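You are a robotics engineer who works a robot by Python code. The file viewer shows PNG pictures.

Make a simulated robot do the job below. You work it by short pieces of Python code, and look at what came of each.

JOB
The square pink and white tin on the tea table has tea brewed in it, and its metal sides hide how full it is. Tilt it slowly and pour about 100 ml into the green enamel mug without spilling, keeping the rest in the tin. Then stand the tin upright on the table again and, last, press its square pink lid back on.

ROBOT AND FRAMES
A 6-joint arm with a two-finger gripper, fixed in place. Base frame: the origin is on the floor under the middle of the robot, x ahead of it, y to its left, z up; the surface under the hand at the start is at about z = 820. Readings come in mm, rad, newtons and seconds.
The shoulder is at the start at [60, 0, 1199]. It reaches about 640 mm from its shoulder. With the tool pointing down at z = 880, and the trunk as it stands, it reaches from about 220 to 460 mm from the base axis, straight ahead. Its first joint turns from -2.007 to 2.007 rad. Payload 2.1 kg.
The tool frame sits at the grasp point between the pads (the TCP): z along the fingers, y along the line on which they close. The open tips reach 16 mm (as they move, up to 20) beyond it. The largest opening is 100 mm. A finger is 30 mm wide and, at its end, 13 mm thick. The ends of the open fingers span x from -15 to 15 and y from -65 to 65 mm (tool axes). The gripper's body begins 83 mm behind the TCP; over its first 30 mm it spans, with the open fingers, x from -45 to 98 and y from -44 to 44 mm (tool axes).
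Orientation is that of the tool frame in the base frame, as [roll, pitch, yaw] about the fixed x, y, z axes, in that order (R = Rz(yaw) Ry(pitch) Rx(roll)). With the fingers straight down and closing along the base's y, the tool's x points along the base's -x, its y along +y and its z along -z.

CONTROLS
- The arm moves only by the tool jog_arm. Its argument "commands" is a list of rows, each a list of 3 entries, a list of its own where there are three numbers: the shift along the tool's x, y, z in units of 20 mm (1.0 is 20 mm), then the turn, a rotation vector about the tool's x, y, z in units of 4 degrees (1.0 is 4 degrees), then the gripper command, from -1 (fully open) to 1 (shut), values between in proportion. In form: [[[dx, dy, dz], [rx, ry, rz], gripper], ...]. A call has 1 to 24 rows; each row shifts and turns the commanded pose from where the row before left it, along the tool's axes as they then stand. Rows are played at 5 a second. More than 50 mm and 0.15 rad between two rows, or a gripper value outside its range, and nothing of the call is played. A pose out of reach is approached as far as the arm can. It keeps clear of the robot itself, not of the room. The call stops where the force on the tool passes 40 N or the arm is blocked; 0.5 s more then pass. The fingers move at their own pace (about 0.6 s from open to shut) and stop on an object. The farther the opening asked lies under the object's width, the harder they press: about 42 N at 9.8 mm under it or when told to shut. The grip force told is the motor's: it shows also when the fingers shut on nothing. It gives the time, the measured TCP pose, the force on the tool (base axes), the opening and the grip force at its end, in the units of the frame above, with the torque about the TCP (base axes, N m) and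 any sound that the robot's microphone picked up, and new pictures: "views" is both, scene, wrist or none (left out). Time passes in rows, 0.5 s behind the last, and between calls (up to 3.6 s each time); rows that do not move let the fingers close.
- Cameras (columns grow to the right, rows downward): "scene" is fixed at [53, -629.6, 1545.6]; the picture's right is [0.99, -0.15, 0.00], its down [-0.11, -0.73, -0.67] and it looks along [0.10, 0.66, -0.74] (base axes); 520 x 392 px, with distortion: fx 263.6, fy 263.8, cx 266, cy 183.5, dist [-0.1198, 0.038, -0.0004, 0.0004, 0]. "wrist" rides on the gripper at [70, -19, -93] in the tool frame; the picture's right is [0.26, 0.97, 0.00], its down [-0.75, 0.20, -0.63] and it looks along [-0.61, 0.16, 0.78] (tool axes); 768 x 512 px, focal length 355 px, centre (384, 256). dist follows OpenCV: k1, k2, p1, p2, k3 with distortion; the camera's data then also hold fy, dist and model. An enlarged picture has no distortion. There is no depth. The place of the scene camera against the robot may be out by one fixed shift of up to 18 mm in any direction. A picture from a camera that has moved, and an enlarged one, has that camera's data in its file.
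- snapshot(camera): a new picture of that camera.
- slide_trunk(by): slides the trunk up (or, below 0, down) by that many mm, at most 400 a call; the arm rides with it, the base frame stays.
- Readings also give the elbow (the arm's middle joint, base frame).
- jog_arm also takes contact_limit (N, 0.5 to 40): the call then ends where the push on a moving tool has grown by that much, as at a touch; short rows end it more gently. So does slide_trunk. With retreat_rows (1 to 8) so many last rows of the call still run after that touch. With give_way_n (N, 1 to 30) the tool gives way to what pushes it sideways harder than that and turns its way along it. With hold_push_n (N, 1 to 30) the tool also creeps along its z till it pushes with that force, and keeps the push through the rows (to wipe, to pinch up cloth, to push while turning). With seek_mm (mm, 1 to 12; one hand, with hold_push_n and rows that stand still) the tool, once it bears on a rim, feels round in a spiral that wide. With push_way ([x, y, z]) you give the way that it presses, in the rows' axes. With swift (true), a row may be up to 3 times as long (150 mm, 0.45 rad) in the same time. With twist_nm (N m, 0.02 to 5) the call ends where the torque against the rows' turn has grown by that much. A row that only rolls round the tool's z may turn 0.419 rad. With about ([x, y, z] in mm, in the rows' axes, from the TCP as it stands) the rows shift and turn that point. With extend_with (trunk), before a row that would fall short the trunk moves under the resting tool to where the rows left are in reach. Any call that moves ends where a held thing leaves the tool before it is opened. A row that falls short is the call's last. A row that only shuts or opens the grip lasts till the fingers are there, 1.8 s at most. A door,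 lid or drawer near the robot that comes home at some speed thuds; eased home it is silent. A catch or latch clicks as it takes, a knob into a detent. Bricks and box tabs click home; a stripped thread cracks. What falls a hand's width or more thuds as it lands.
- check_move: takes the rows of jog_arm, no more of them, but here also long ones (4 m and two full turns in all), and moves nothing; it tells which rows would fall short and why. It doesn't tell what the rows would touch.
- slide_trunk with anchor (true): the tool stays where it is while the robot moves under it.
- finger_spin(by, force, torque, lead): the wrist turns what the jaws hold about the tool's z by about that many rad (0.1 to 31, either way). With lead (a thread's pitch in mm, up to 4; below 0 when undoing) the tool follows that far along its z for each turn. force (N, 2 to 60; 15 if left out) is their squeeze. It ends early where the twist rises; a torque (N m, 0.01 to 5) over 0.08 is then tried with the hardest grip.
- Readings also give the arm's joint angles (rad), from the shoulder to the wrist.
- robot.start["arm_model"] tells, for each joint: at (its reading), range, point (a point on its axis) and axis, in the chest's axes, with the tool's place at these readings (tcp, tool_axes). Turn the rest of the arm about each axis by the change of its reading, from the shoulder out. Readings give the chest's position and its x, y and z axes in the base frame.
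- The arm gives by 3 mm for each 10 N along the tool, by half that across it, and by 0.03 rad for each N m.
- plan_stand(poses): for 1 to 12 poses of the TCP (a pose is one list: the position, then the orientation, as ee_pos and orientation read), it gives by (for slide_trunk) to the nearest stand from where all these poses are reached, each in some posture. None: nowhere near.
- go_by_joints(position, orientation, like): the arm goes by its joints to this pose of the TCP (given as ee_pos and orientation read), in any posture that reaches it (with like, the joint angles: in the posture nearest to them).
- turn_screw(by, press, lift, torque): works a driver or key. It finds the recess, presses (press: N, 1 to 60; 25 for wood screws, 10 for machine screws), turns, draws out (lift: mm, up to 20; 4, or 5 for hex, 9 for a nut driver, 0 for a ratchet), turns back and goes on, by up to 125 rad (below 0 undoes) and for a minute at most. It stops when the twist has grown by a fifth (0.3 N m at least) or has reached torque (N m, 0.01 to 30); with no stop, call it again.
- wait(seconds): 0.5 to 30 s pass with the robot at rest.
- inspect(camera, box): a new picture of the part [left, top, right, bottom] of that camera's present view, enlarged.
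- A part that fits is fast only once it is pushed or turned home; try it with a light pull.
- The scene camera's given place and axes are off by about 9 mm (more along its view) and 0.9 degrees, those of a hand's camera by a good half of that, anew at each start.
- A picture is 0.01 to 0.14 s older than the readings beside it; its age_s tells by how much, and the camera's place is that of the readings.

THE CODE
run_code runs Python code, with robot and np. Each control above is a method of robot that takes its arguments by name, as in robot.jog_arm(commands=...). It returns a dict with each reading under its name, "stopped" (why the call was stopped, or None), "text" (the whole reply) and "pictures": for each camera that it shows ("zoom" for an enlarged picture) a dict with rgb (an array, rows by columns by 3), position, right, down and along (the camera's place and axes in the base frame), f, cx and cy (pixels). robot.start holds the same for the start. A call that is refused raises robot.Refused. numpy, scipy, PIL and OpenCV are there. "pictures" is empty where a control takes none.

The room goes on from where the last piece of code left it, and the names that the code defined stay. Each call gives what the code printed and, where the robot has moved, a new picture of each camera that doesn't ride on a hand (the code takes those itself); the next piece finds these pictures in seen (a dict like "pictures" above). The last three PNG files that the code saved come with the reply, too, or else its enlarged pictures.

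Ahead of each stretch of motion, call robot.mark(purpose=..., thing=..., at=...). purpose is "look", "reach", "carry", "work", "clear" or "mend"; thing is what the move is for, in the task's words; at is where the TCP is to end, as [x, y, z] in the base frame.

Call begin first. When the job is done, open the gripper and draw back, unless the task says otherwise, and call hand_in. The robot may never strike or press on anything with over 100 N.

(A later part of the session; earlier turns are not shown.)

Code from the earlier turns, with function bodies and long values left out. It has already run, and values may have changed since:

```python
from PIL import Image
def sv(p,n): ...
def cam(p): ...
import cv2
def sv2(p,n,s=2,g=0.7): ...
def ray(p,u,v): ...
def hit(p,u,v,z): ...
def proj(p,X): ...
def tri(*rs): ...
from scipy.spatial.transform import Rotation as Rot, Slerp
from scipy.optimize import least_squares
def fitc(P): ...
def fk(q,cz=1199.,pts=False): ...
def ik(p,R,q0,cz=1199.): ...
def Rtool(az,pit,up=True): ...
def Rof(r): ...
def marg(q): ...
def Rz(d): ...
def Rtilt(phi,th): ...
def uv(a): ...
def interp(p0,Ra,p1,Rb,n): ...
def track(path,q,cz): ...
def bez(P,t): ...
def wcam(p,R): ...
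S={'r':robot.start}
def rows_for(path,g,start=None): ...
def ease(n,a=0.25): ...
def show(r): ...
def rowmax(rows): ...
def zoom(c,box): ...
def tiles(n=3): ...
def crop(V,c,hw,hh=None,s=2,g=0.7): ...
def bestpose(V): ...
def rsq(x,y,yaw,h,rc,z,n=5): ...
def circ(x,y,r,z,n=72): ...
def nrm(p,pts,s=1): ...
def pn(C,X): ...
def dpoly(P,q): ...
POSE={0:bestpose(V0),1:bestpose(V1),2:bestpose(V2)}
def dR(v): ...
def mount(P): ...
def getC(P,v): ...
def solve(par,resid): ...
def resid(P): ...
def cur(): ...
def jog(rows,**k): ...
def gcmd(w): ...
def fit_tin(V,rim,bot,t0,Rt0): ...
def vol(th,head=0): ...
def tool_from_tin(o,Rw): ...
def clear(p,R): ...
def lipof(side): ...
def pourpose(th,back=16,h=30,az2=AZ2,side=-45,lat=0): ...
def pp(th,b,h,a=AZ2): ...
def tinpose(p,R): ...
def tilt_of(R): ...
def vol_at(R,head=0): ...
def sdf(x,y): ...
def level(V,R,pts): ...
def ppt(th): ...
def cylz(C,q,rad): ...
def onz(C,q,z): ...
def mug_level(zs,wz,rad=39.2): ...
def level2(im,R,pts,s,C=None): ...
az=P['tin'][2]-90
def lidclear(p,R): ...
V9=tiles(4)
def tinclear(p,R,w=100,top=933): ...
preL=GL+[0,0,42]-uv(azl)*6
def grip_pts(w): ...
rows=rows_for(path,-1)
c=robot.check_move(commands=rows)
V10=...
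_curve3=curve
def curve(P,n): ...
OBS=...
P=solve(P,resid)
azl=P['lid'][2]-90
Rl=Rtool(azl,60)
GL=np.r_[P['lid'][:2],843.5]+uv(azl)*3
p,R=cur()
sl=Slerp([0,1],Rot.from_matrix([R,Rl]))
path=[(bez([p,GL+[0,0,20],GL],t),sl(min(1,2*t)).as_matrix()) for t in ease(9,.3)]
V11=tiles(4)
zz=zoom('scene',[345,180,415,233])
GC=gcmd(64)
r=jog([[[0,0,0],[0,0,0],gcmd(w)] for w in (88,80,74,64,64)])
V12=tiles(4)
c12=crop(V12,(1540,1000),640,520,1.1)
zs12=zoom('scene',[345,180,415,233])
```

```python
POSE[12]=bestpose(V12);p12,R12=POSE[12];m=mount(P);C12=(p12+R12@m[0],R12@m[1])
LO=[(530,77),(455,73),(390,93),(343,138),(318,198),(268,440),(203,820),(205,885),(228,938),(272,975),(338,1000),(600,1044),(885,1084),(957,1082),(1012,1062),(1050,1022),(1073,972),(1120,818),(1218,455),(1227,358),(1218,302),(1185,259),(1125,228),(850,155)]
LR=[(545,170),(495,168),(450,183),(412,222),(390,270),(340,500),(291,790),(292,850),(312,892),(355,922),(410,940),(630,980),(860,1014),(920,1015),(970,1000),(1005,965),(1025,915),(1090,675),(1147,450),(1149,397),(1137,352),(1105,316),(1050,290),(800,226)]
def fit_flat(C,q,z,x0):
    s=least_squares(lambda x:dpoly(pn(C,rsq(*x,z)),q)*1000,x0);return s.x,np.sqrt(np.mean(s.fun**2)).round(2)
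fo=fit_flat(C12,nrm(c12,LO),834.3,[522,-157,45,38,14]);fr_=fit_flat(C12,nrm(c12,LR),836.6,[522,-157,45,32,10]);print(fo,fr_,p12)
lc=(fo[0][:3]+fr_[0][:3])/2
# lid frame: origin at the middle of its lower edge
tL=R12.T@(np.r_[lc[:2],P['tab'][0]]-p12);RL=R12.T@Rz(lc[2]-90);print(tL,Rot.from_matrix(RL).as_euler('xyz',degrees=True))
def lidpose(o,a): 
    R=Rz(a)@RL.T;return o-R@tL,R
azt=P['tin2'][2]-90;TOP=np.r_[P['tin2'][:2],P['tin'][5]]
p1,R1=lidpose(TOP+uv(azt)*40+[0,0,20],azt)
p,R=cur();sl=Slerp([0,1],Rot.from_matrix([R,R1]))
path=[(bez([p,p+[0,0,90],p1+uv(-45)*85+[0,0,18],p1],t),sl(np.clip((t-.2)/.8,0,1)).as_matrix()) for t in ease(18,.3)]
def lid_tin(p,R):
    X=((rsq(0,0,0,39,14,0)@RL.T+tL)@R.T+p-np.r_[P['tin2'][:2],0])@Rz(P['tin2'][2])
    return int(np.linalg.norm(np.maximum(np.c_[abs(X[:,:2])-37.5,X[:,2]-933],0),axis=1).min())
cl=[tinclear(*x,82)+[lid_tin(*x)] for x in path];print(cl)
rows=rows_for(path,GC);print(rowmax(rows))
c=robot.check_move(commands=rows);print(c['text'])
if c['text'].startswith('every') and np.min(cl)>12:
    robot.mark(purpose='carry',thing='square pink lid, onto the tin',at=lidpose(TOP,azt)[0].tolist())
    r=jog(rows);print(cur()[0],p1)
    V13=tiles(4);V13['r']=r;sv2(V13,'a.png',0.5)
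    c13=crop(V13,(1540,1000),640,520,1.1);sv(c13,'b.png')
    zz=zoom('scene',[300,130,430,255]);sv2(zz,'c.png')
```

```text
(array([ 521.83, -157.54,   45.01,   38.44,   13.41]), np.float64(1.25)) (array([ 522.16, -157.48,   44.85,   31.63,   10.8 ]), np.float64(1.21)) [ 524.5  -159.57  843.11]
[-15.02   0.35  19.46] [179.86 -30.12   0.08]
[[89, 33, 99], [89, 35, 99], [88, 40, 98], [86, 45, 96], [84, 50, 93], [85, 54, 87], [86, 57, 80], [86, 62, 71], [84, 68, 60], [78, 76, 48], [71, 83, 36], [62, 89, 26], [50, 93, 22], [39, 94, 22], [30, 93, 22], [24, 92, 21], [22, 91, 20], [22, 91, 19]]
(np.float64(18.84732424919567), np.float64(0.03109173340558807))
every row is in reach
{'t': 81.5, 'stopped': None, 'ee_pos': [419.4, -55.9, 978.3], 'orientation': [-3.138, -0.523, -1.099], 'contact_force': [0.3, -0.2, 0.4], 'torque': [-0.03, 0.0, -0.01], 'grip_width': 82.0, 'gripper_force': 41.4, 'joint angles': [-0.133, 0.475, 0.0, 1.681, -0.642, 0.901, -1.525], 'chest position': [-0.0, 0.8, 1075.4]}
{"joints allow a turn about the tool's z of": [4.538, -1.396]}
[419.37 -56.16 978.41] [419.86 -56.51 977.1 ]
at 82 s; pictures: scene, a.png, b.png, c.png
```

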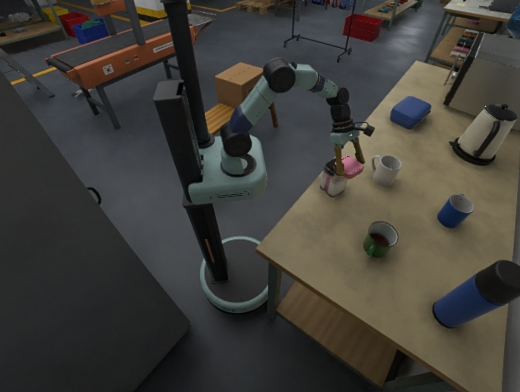

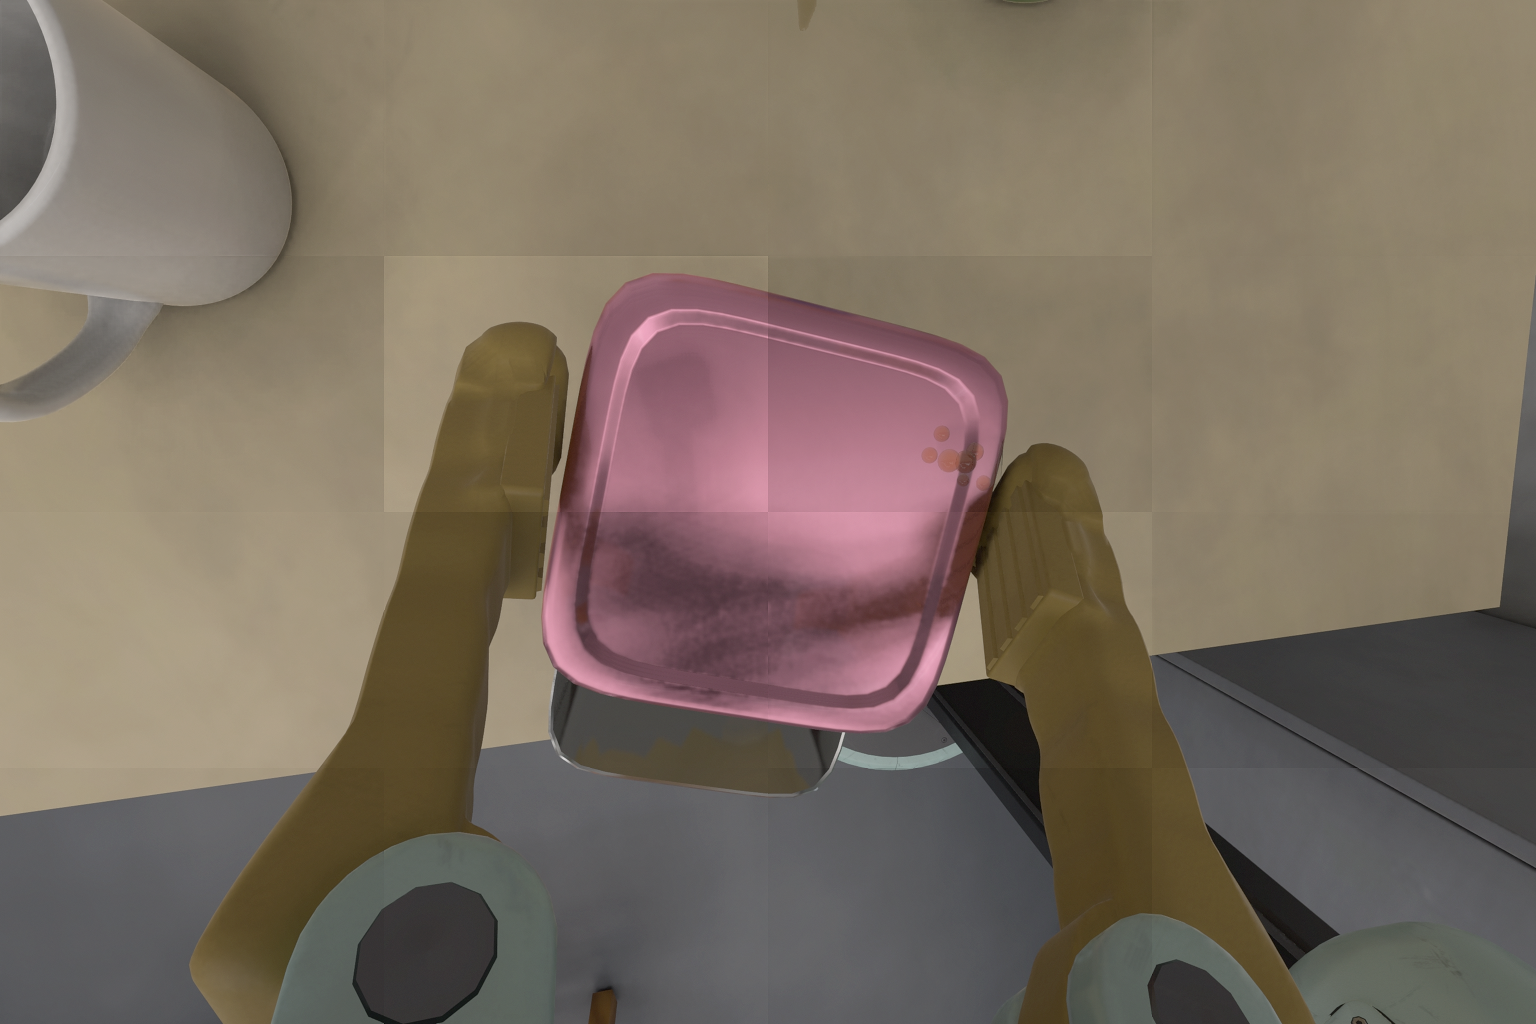

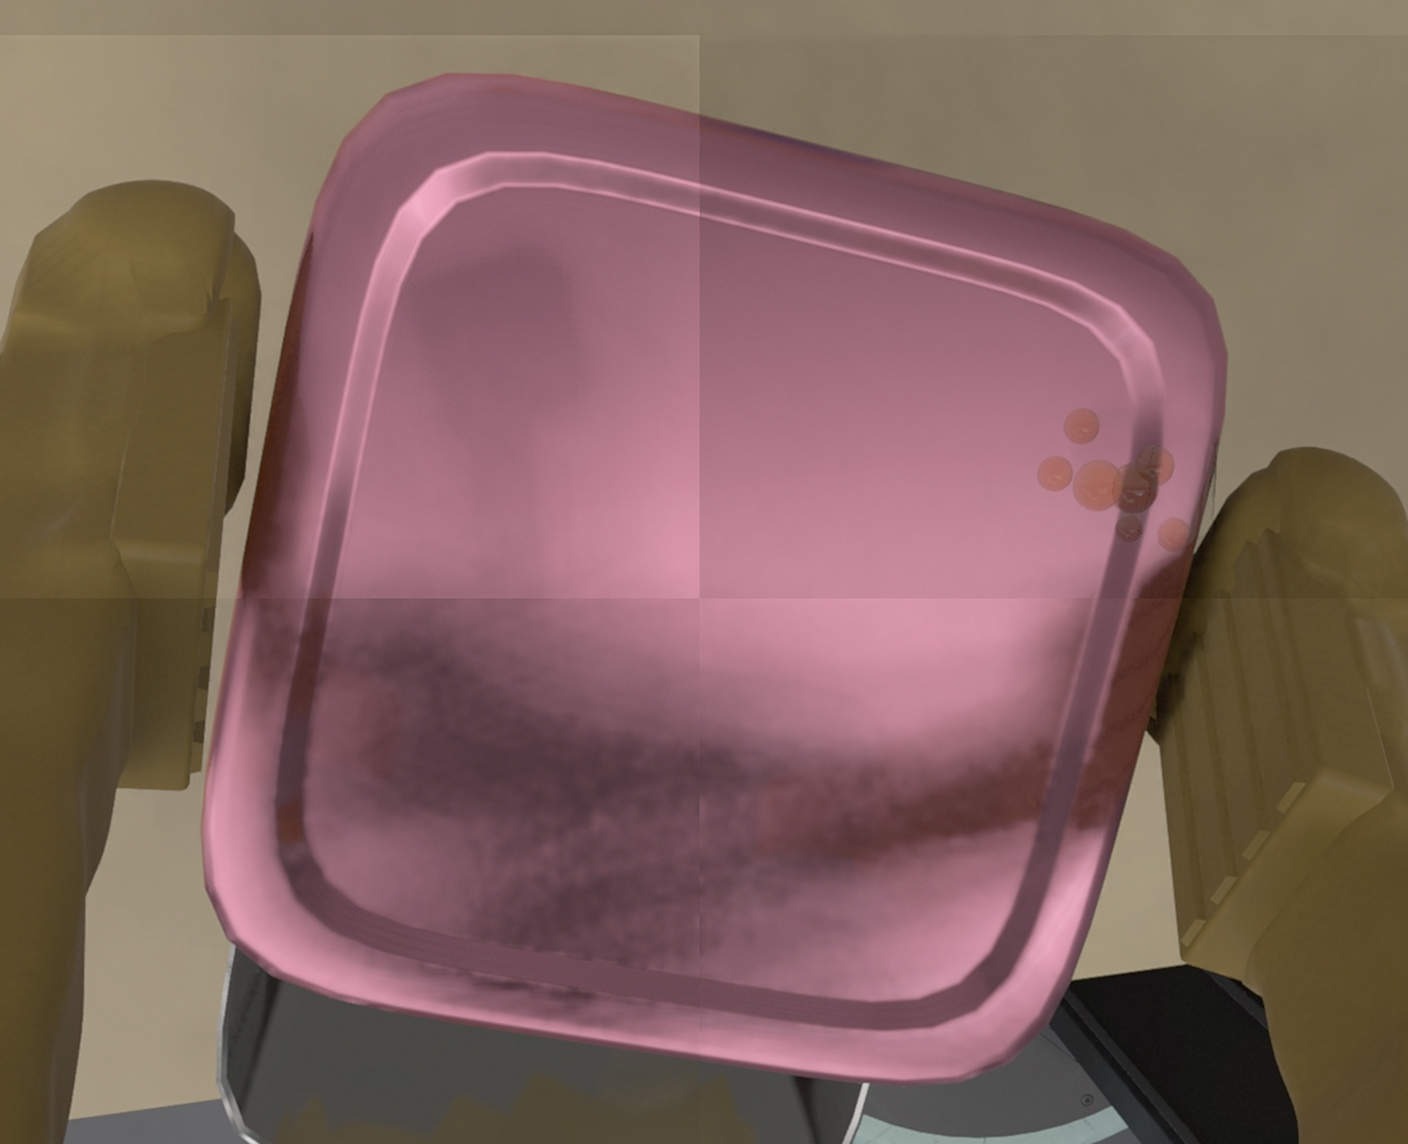

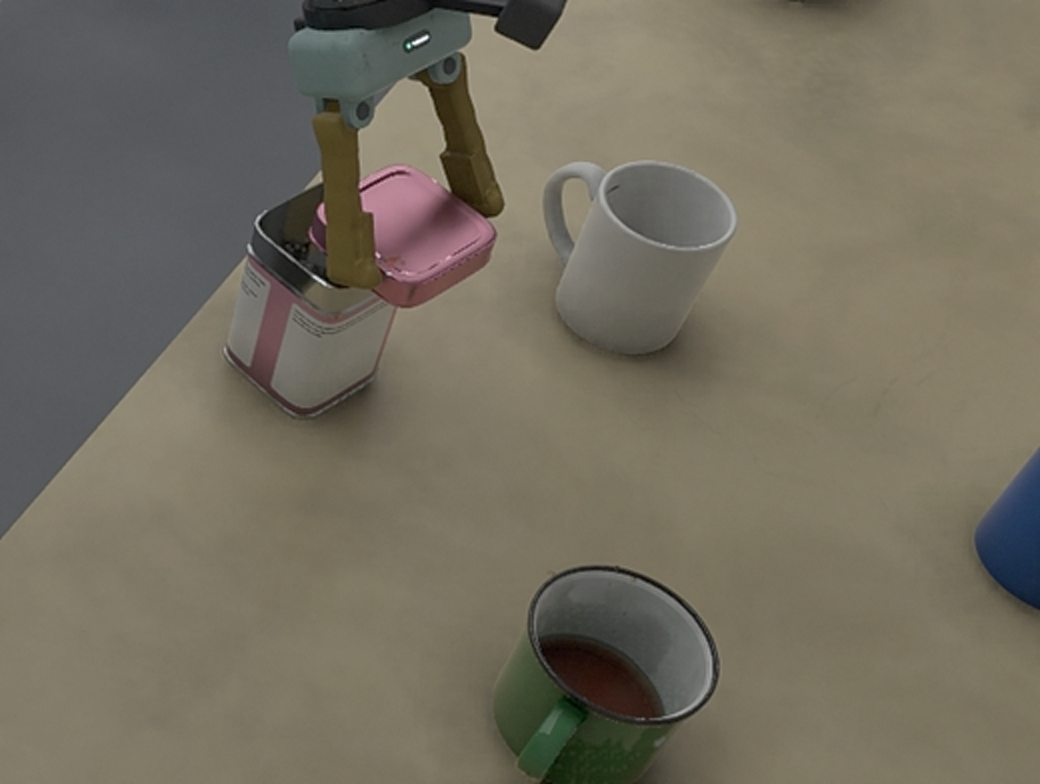

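```python
d13=crop(V13,(1400,1460),340,170,2);sv(d13,'a.png')
zs13=zoom('scene',[312,145,382,198]);sv2(zs13,'c.png')
```

```text
at 82 s; pictures: a.png, c.png
```

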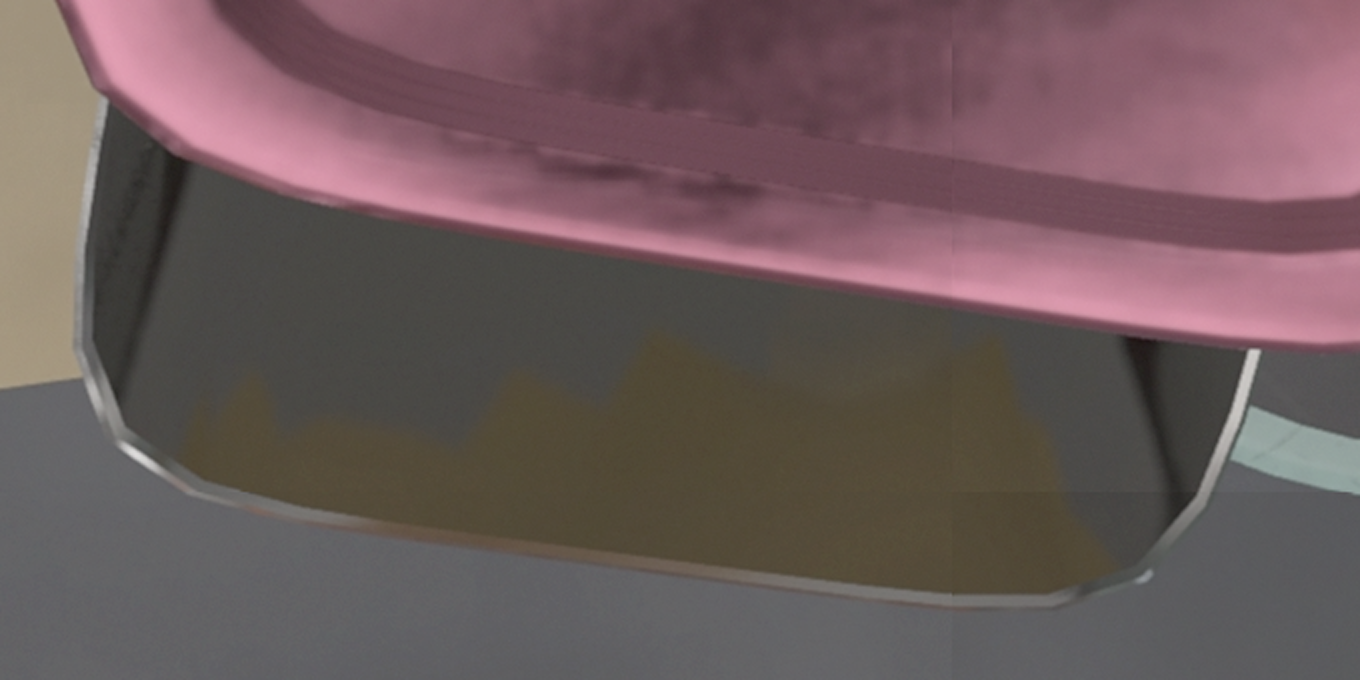

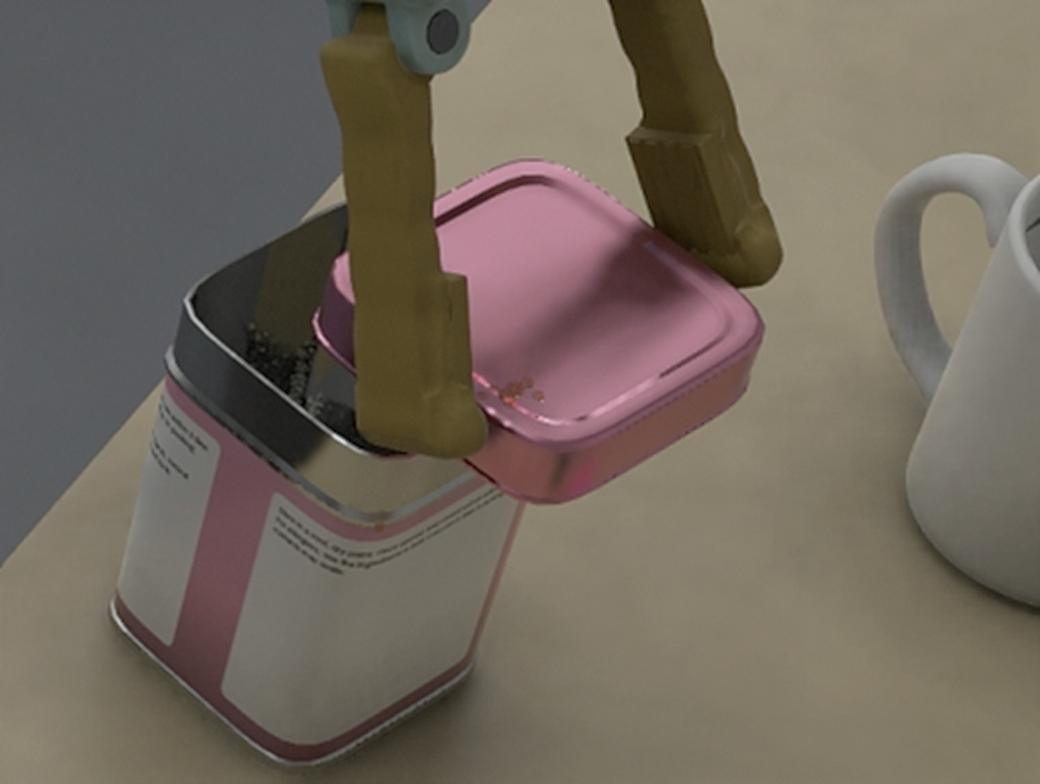

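```python
POSE[13]=bestpose(V13);p13,R13=POSE[13];C13=(p13+R13@m[0],R13@m[1])
q=nrm(d13,[(104,105),(86,225),(83,345),(115,435),(193,486),(310,515),(600,559),(935,600),(1055,600),(1140,571),(1202,503),(1238,410),(1253,355)])
HW,RC=P['tin'][3:5]
s=least_squares(lambda x:dpoly(pn(C13,rsq(*x[:3],HW,RC,x[3])),q)*1000,[400,-18,27,933]);print('free z',s.x,s.fun.round(1))
s=least_squares(lambda x:dpoly(pn(C13,rsq(*x[:3],HW,RC,TOP[2])),q)*1000,[400,-18,27]);print('fixed z',s.x,s.fun.round(1),P['tin2']);tv=s.x
Lw=p13+R13@tL;print('lid',Lw,Rot.from_matrix(R13@RL).as_euler('xyz',degrees=True))
Cs=getC(P,'s')
def overlay(im,C,curves,name,s=2):
    a=(255*(im['rgb']/255.)**.7).astype(np.uint8);a=cv2.resize(a,None,fx=s,fy=s,interpolation=cv2.INTER_CUBIC)
    for X,col in curves:
        u=(pn(C,X)*im['f']+[im['cx'],im['cy']])*s
        cv2.polylines(a,[np.round(u*16).astype(np.int32)],True,col,1,cv2.LINE_AA,4)
    Image.fromarray(a).save(name)
Rw=R13@RL
overlay(zs13,Cs,[(curve(P,'rim2'),(0,255,0)),(rsq(0,0,0,38.2,13,.7)@Rw.T+Lw,(0,255,255)),(rsq(0,0,0,31.6,10.8,17.9)@Rw.T+Lw,(255,255,0))],'c.png')
# height of the bead under the neck
C9=getC(P,9);qb=nrm(V9,[(640,653),(800,680),(1000,711)],2)
print('bead top',least_squares(lambda z:dpoly(pn(C9,rsq(*P['tin2'],HW+.4,RC,z[0])),qb),[916.]).x)
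```

```text
free z [400.34 -17.68  27.33 933.77] [ 1.6  0.3 -1.9  0.2 -1.  -0.2  1.8  0.7 -0.9 -0.1 -0.4  0.   0.5]
fixed z [399.94 -17.15  27.35] [ 2.8  1.5 -0.9  0.4 -1.2 -0.5  1.6  0.5 -0.9  0.5  0.7  1.3  1.8] [399.98 -18.12  26.97]
lid [417.29 -53.31 954.59] [  0.14   0.16 -62.91]
bead top [914.33]
at 82 s; pictures: c.png
```

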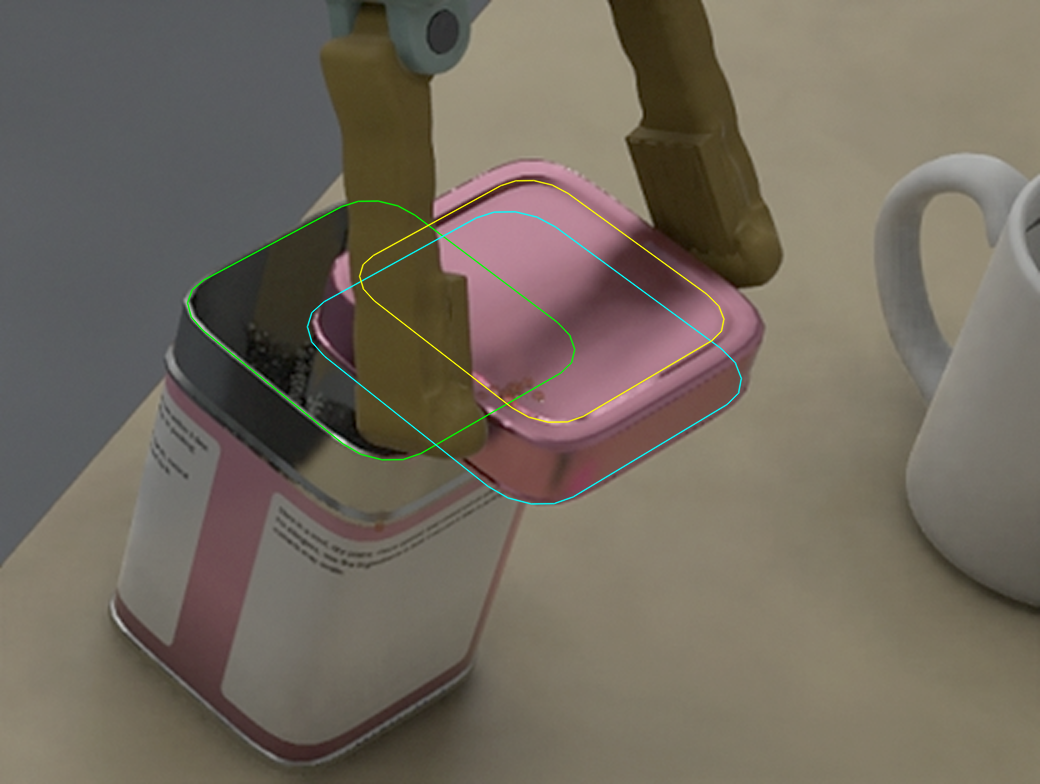

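```python
TOP=np.array([399.8,-17.25,933.0]);azt=27.2-90
p1,R1=lidpose(TOP+[0,0,3.5],azt)
p,R=p13,R13;sl=Slerp([0,1],Rot.from_matrix([R,R1]))
path=[(bez([p,p1+[0,0,15],p1],t),sl(min(1,t)).as_matrix()) for t in ease(9,.35)]
robot.mark(purpose='carry',thing='square pink lid, onto the tin',at=lidpose(TOP,azt)[0].tolist())
r=jog(rows_for(path,GC,(p,R)))
def quickpose():
    w=robot.snapshot(camera='wrist')['pictures']['wrist'];w['p'],w['R']=cur();w['r']=S['r'];return bestpose(w),w
(p14,R14),w14=quickpose();print(p14,p1);Lw=p14+R14@tL;Rw=R14@RL;print(Lw,Rot.from_matrix(Rw).as_euler('xyz',degrees=True))
zs14=zoom('scene',[305,148,375,201]);sv2(zs14,'b.png')
overlay(zs14,Cs,[(curve(P,'rim2'),(0,255,0)),(rsq(0,0,0,38.2,13,.7)@Rw.T+Lw,(0,255,255)),(rsq(0,0,0,31.6,10.8,17.9)@Rw.T+Lw,(255,255,0))],'c.png')
```

```text
{'t': 83.5, 'stopped': None, 'ee_pos': [402.3, -20.4, 960.3], 'orientation': [3.138, -0.522, -1.093], 'contact_force': [0.7, -1.0, 0.1], 'torque': [0.04, -0.01, 0.01], 'grip_width': 82.0, 'gripper_force': 40.9, 'joint angles': [-0.257, 0.476, 0.0, 1.772, -0.674, 0.894, -1.36], 'chest position': [-0.1, 0.9, 1075.4]}
{"joints allow a turn about the tool's z of": [4.363, -1.571]}
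[402.25 -20.83 961.67] [401.56 -19.97 960.86]
[400.34 -18.07 937.32] [ -0.28   0.25 -62.76]
at 84 s; pictures: scene, b.png, c.png
```

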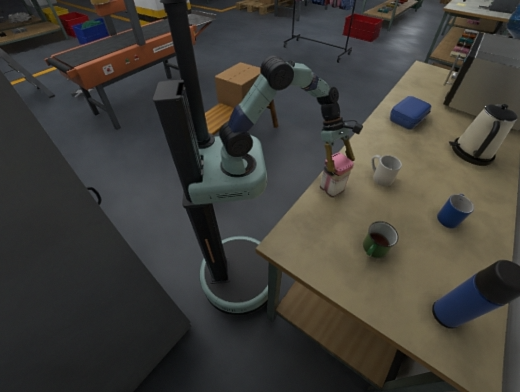

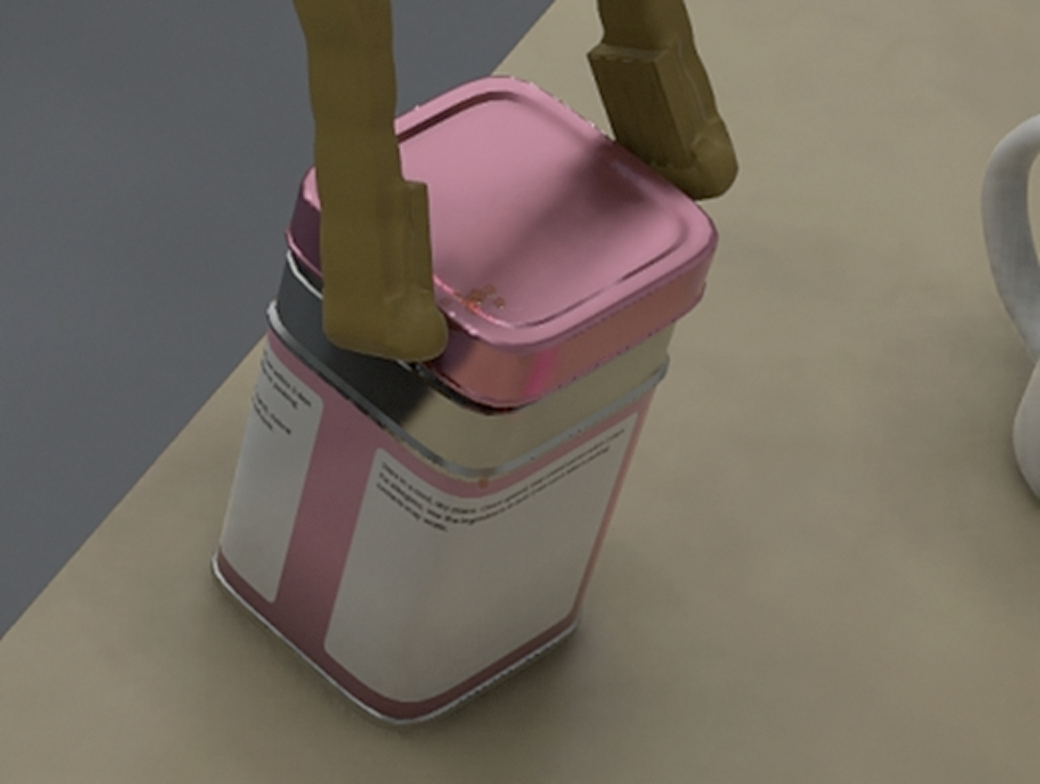

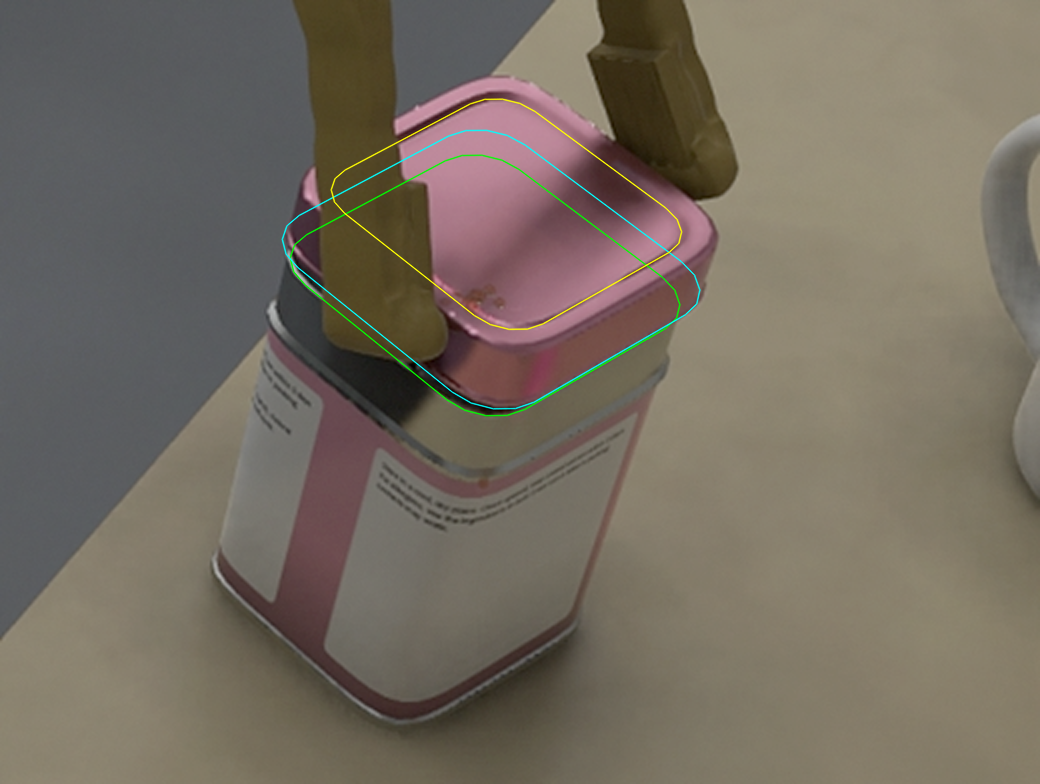

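```python
qb=nrm(zs14,[(286,240),(300,260),(322,277),(440,380),(480,404),(510,409),(540,399),(620,355),(690,315),(704,293)],.5)
qt=nrm(zs14,[(302,186),(314,166),(400,117),(480,77),(505,75),(535,84),(610,140),(705,210),(718,238)],.5)
for z in (936.5,937.5):
    s=least_squares(lambda x:np.r_[dpoly(pn(Cs,rsq(*x[:3],x[3],13,z+.7)),qb),dpoly(pn(Cs,rsq(*x[:3],x[4],13,z+16.8)),qt)]*1000,[400,-18,27,38,38]);print(z,s.x,s.fun.round(1))
qr=[o for o in OBS if o[0]=='s' and o[1]=='rim2'][0][2]
s=least_squares(lambda x:dpoly(pn(Cs,rsq(*x,RC,932.74)),qr)*1000,[400,-18,27,36]);print('tin',s.x)
# the same fit on the lid as it lay gripped on the table, as a check of the method
qb0=nrm(zs12,[(273,508),(287,532),(330,557),(372,580)],.5);qt0=nrm(zs12,[(460,320),(520,348),(650,413),(673,445),(320,405)],.5)
s=least_squares(lambda x:np.r_[dpoly(pn(Cs,rsq(*x[:3],38.3,13,819.45)),qb0),dpoly(pn(Cs,rsq(*x[:3],38,13,818.75+16.8)),qt0)]*1000,[522,-157,45]);print('table',s.x,lc)
```

```text
936.5 [402.56 -16.03  26.36  38.89  37.93] [-0.2 -0.5 -0.7  0.5  0.5  0.8  0.3  0.5  0.3 -0.9 -0.2 -0.5  0.3  0.7  0.6  0.4 -0.2  0.1 -0.5]
937.5 [401.99 -17.09  26.41  38.79  37.88] [-0.2 -0.5 -0.7  0.5  0.5  0.7  0.3  0.5  0.3 -0.9 -0.2 -0.5  0.3  0.7  0.6  0.4 -0.2  0.1 -0.5]
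tin [400.12 -17.82  26.05  36.45]
table [ 521.92 -156.46   45.25] [ 521.99 -157.51   44.93]
at 84 s; pictures: none, as the robot has not moved
```

```python
p,R=p14,R14;R1=lidpose(TOP,azt)[1]
sh=np.array([-1.0,0.5,0])
path=[(p+sh-[0,0,d],R1) for d in (1.2,2.5,4,5.5,7,9,11,13,15,17,19,20.5)]
robot.mark(purpose='work',thing='press the square pink lid onto the tin',at=path[-1][0].tolist())
r=jog(rows_for(path,GC,(p,R)),contact_limit=7);print(r['text'])
(p15,R15),w15=quickpose();Lw=p15+R15@tL;Rw=R15@RL;print(Lw,Rot.from_matrix(Rw).as_euler('xyz',degrees=True))
zs15=zoom('scene',[305,148,375,201]);sv2(zs15,'b.png')
V15=tiles(4);V15['r']=r;c15=crop(V15,(1540,1000),640,520,1.1);sv(c15,'a.png')
```

```text
{'t': 86.3, 'stopped': None, 'ee_pos': [400.2, -21.2, 942.8], 'orientation': [-3.141, -0.53, -1.097], 'contact_force': [0.4, -1.0, 7.6], 'torque': [0.08, 0.02, 0.02], 'grip_width': 82.0, 'gripper_force': 41.4, 'joint angles': [-0.265, 0.52, 0.0, 1.817, -0.735, 0.829, -1.267], 'chest position': [-0.4, 0.6, 1075.5]}
{"joints allow a turn about the tool's z of": [4.189, -1.745]}
t: 86.3
ee_pos: [400.2, -21.2, 942.8]
orientation: [-3.141, -0.53, -1.097]
contact_force: [0.4, -1.0, 7.6]
torque: [0.08, 0.02, 0.02]
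grip_width: 82.0
gripper_force: 41.4
joint angles: [-0.265, 0.52, 0.0, 1.817, -0.735, 0.829, -1.267]
elbow: [192.4, 34.0, 1250.3]
joints allow a turn about the tool's z of: [4.189, -1.745]
trunk travel left (down, up): [-710.0, 280.0]
chest position: [-0.4, 0.6, 1075.5]
chest axes: [[1.0, -0.0002, 0.0004], [0.0002, 1.0, 0.0001], [-0.0004, -0.0001, 1.0]]
[399.59 -17.93 917.75] [ -0.01  -0.27 -62.79]
at 86 s; pictures: scene, b.png, a.png
```

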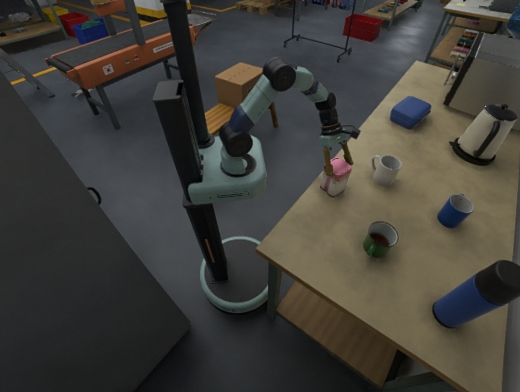

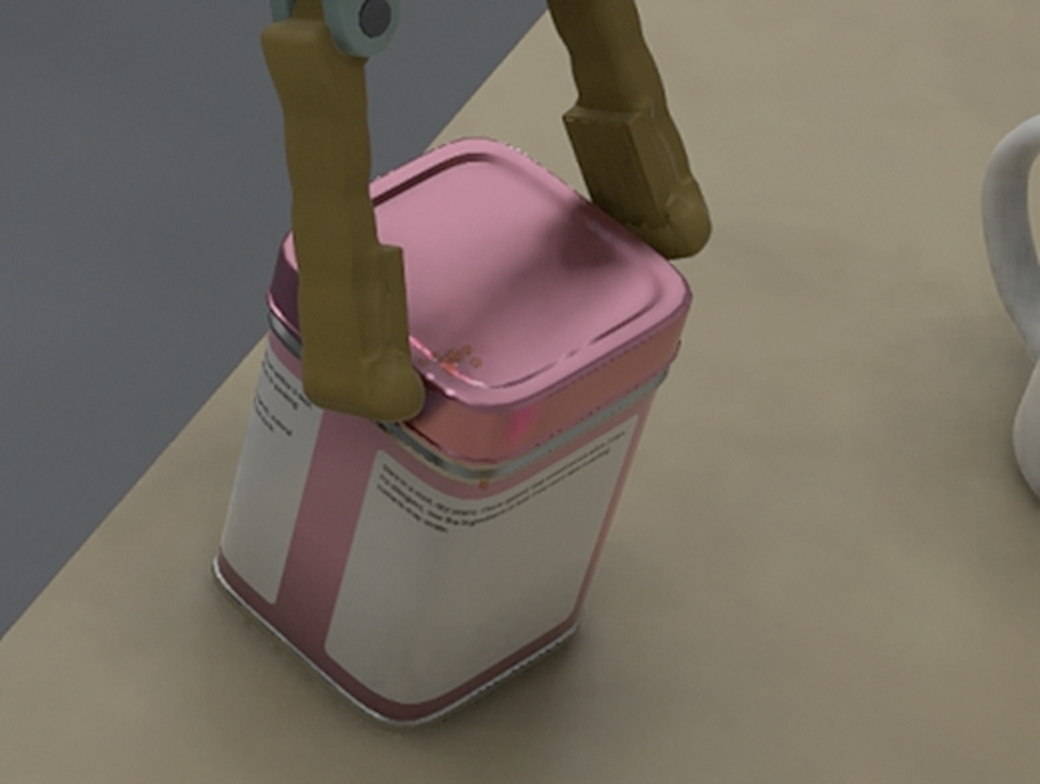

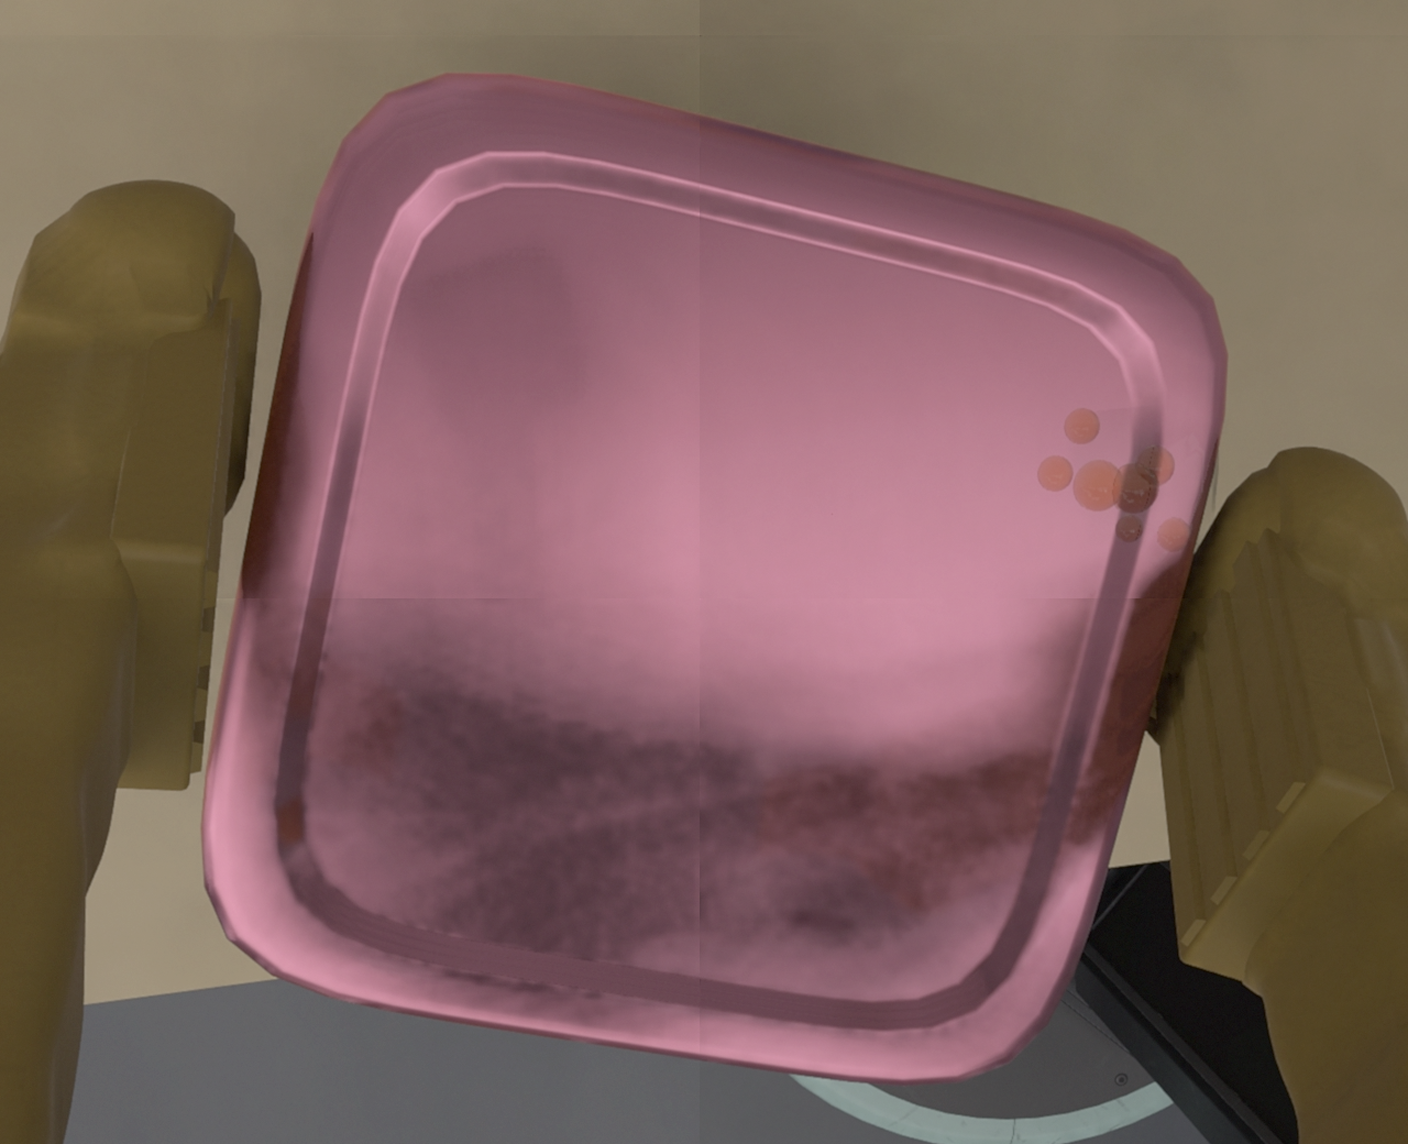

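```python
p,R=p15,R15
path=[(p+d*(uv(azt)*.2-[0,0,1]),R) for d in (1,2,3,4,5,6,6.5,6.5,6.5,6.5)]
robot.mark(purpose='work',thing='press the square pink lid onto the tin',at=path[-1][0].tolist())
r=jog(rows_for(path,GC,(p,R)));print(r['text'])
(p16,R16),w16=quickpose();Lw=p16+R16@tL;Rw=R16@RL;print(Lw,Rot.from_matrix(Rw).as_euler('xyz',degrees=True))
zs16=zoom('scene',[305,148,375,201]);sv2(zs16,'b.png')
V16=tiles(4);V16['r']=r;c16=crop(V16,(1540,1000),640,520,1.1);sv(c16,'a.png')
```

```text
{'t': 88.4, 'stopped': None, 'ee_pos': [400.6, -20.2, 940.3], 'orientation': [-3.14, -0.528, -1.097], 'contact_force': [5.4, -1.6, 24.5], 'torque': [0.14, 0.3, -0.05], 'grip_width': 82.0, 'gripper_force': 41.5, 'joint angles': [-0.262, 0.527, 0.0, 1.812, -0.735, 0.826, -1.269], 'chest position': [-2.1, 0.0, 1074.0]}
{'mean force': [5.33, -1.14, 24.71], "joints allow a turn about the tool's z of": [4.189, -1.745], 'heard': 'snap'}
t: 88.4
ee_pos: [400.6, -20.2, 940.3]
orientation: [-3.14, -0.528, -1.097]
contact_force: [5.4, -1.6, 24.5]
mean force: [5.33, -1.14, 24.71]
torque: [0.14, 0.3, -0.05]
grip_width: 82.0
gripper_force: 41.5
joint angles: [-0.262, 0.527, 0.0, 1.812, -0.735, 0.826, -1.269]
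elbow: [190.5, 33.9, 1248.2]
joints allow a turn about the tool's z of: [4.189, -1.745]
trunk travel left (down, up): [-710.0, 280.0]
chest position: [-2.1, 0.0, 1074.0]
chest axes: [[1.0, -0.0001, 0.0017], [0.0001, 1.0, 0.0], [-0.0017, 0.0, 1.0]]
heard: snap
[400.22 -17.96 915.37] [  0.    -0.18 -62.78]
at 88 s; pictures: scene, b.png, a.png
```

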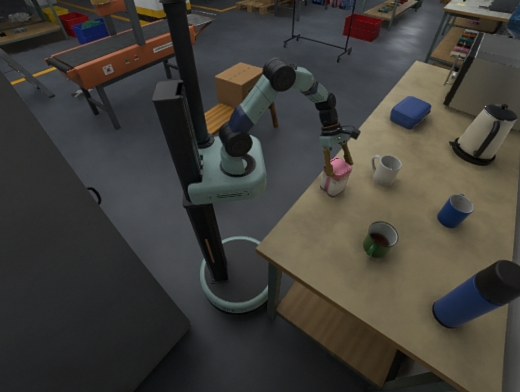

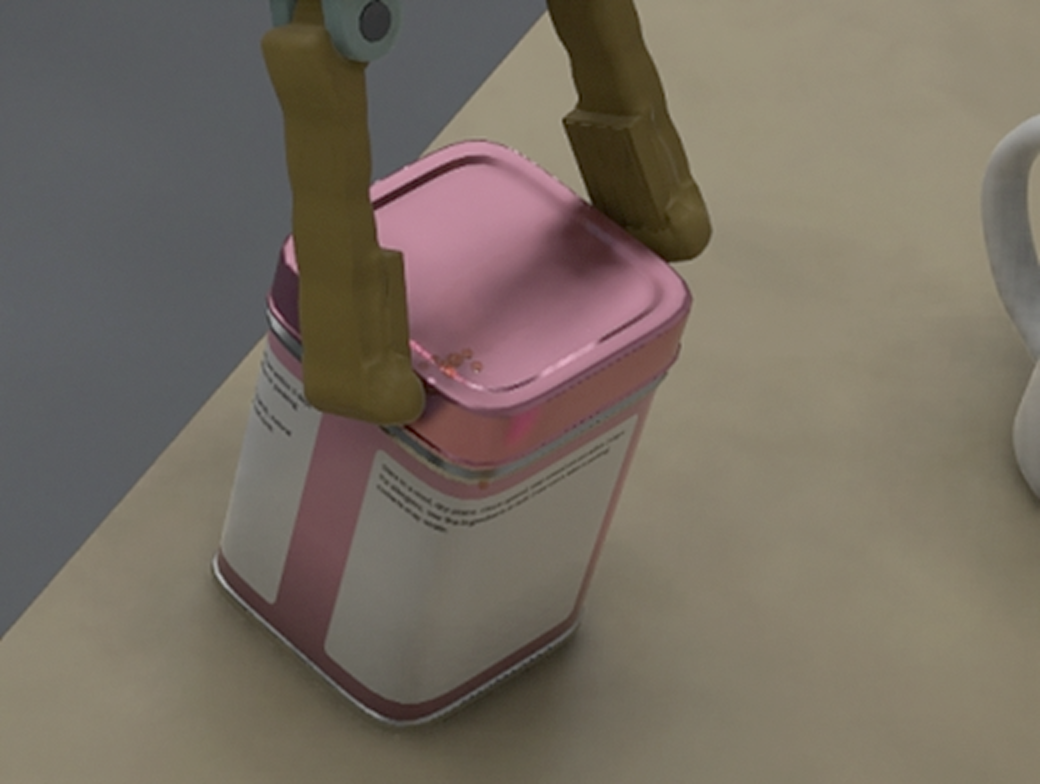

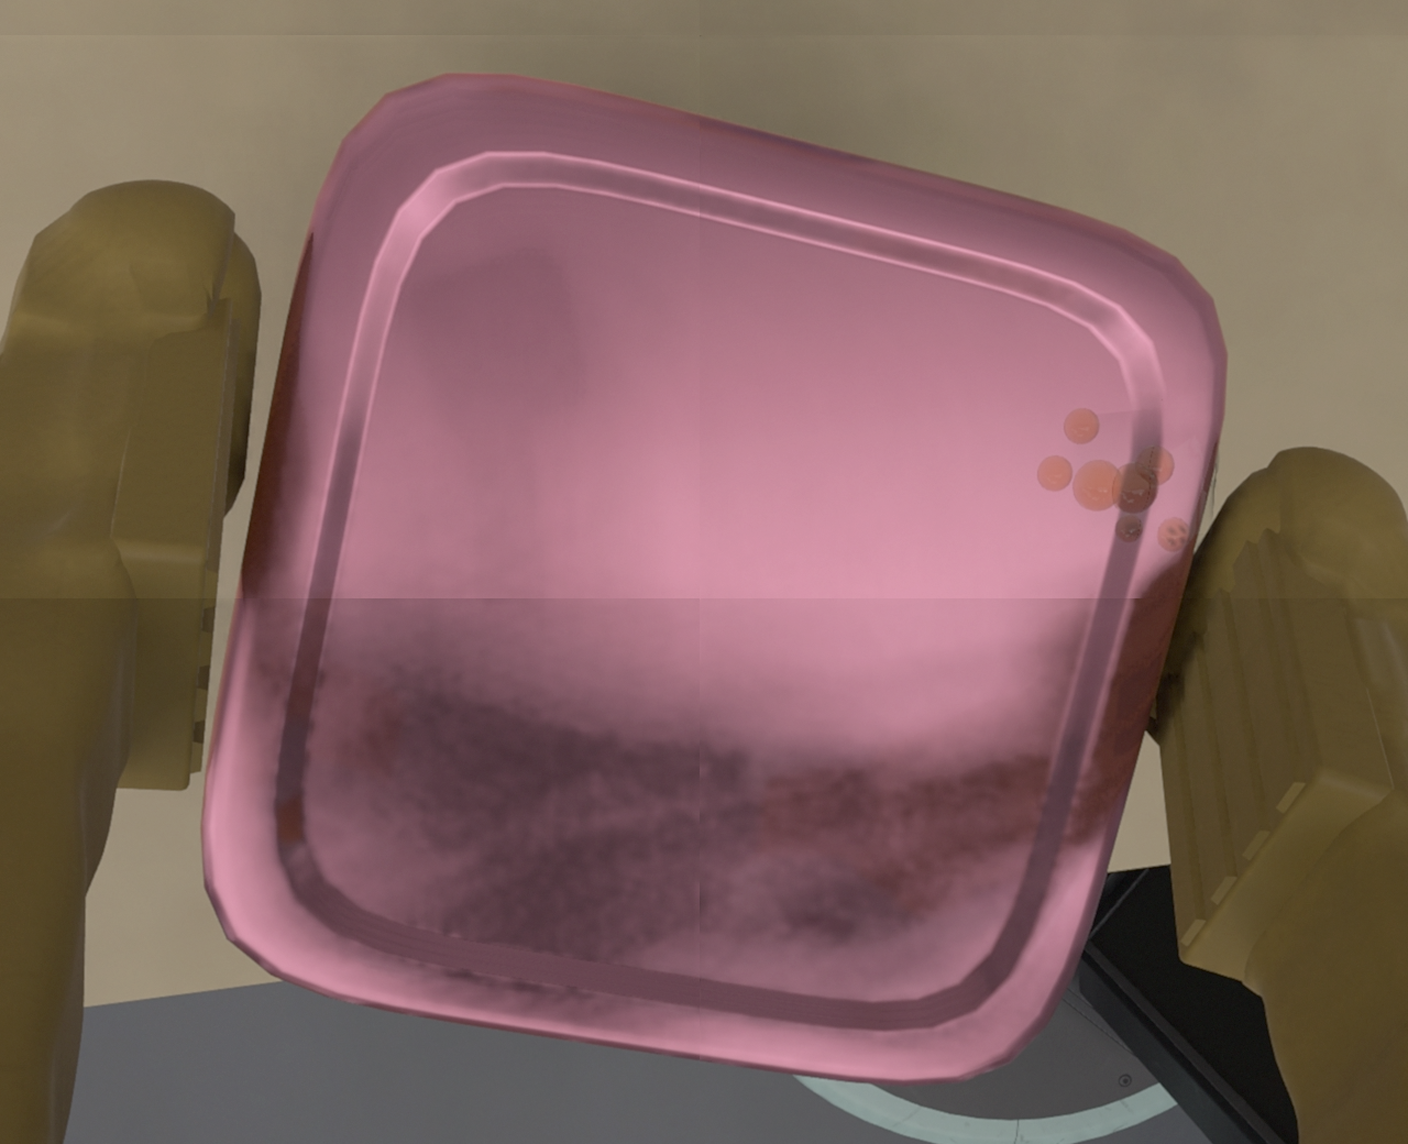

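```python
p,R=p16,R16
path=[(p-d*(uv(azt)*.13-[0,0,1]),R) for d in (2,4,6,7.3,8.2,8.2,8.2,8.2,8.2)]
robot.mark(purpose='work',thing='check the square pink lid with a light pull',at=(p+[0,0,1.5]).tolist())
r=jog(rows_for(path,GC,(p,R)));print(r['text'])
(p17,R17),w17=quickpose();print(p17+R17@tL)
zs17=zoom('scene',[305,148,375,201]);sv2(zs17,'b.png')
```

```text
{'t': 90.3, 'stopped': None, 'ee_pos': [401.8, -20.5, 940.9], 'orientation': [3.14, -0.53, -1.097], 'contact_force': [0.0, -0.2, -4.2], 'torque': [0.01, 0.01, 0.02], 'grip_width': 82.0, 'gripper_force': 41.2, 'joint angles': [-0.26, 0.52, 0.0, 1.819, -0.737, 0.827, -1.267], 'chest position': [0.1, 0.6, 1073.9]}
{'mean force': [-0.03, -0.12, -3.33], "joints allow a turn about the tool's z of": [4.189, -1.745]}
t: 90.3
ee_pos: [401.8, -20.5, 940.9]
orientation: [3.14, -0.53, -1.097]
contact_force: [0.0, -0.2, -4.2]
mean force: [-0.03, -0.12, -3.33]
torque: [0.01, 0.01, 0.02]
grip_width: 82.0
gripper_force: 41.2
joint angles: [-0.26, 0.52, 0.0, 1.819, -0.737, 0.827, -1.267]
elbow: [189.4, 37.4, 1247.4]
joints allow a turn about the tool's z of: [4.189, -1.745]
trunk travel left (down, up): [-710.0, 280.0]
chest position: [0.1, 0.6, 1073.9]
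chest axes: [[1.0, -0.0001, -0.0005], [0.0001, 1.0, -0.0001], [0.0005, 0.0001, 1.0]]
[399.37 -19.22 916.24]
at 90 s; pictures: scene, b.png
```

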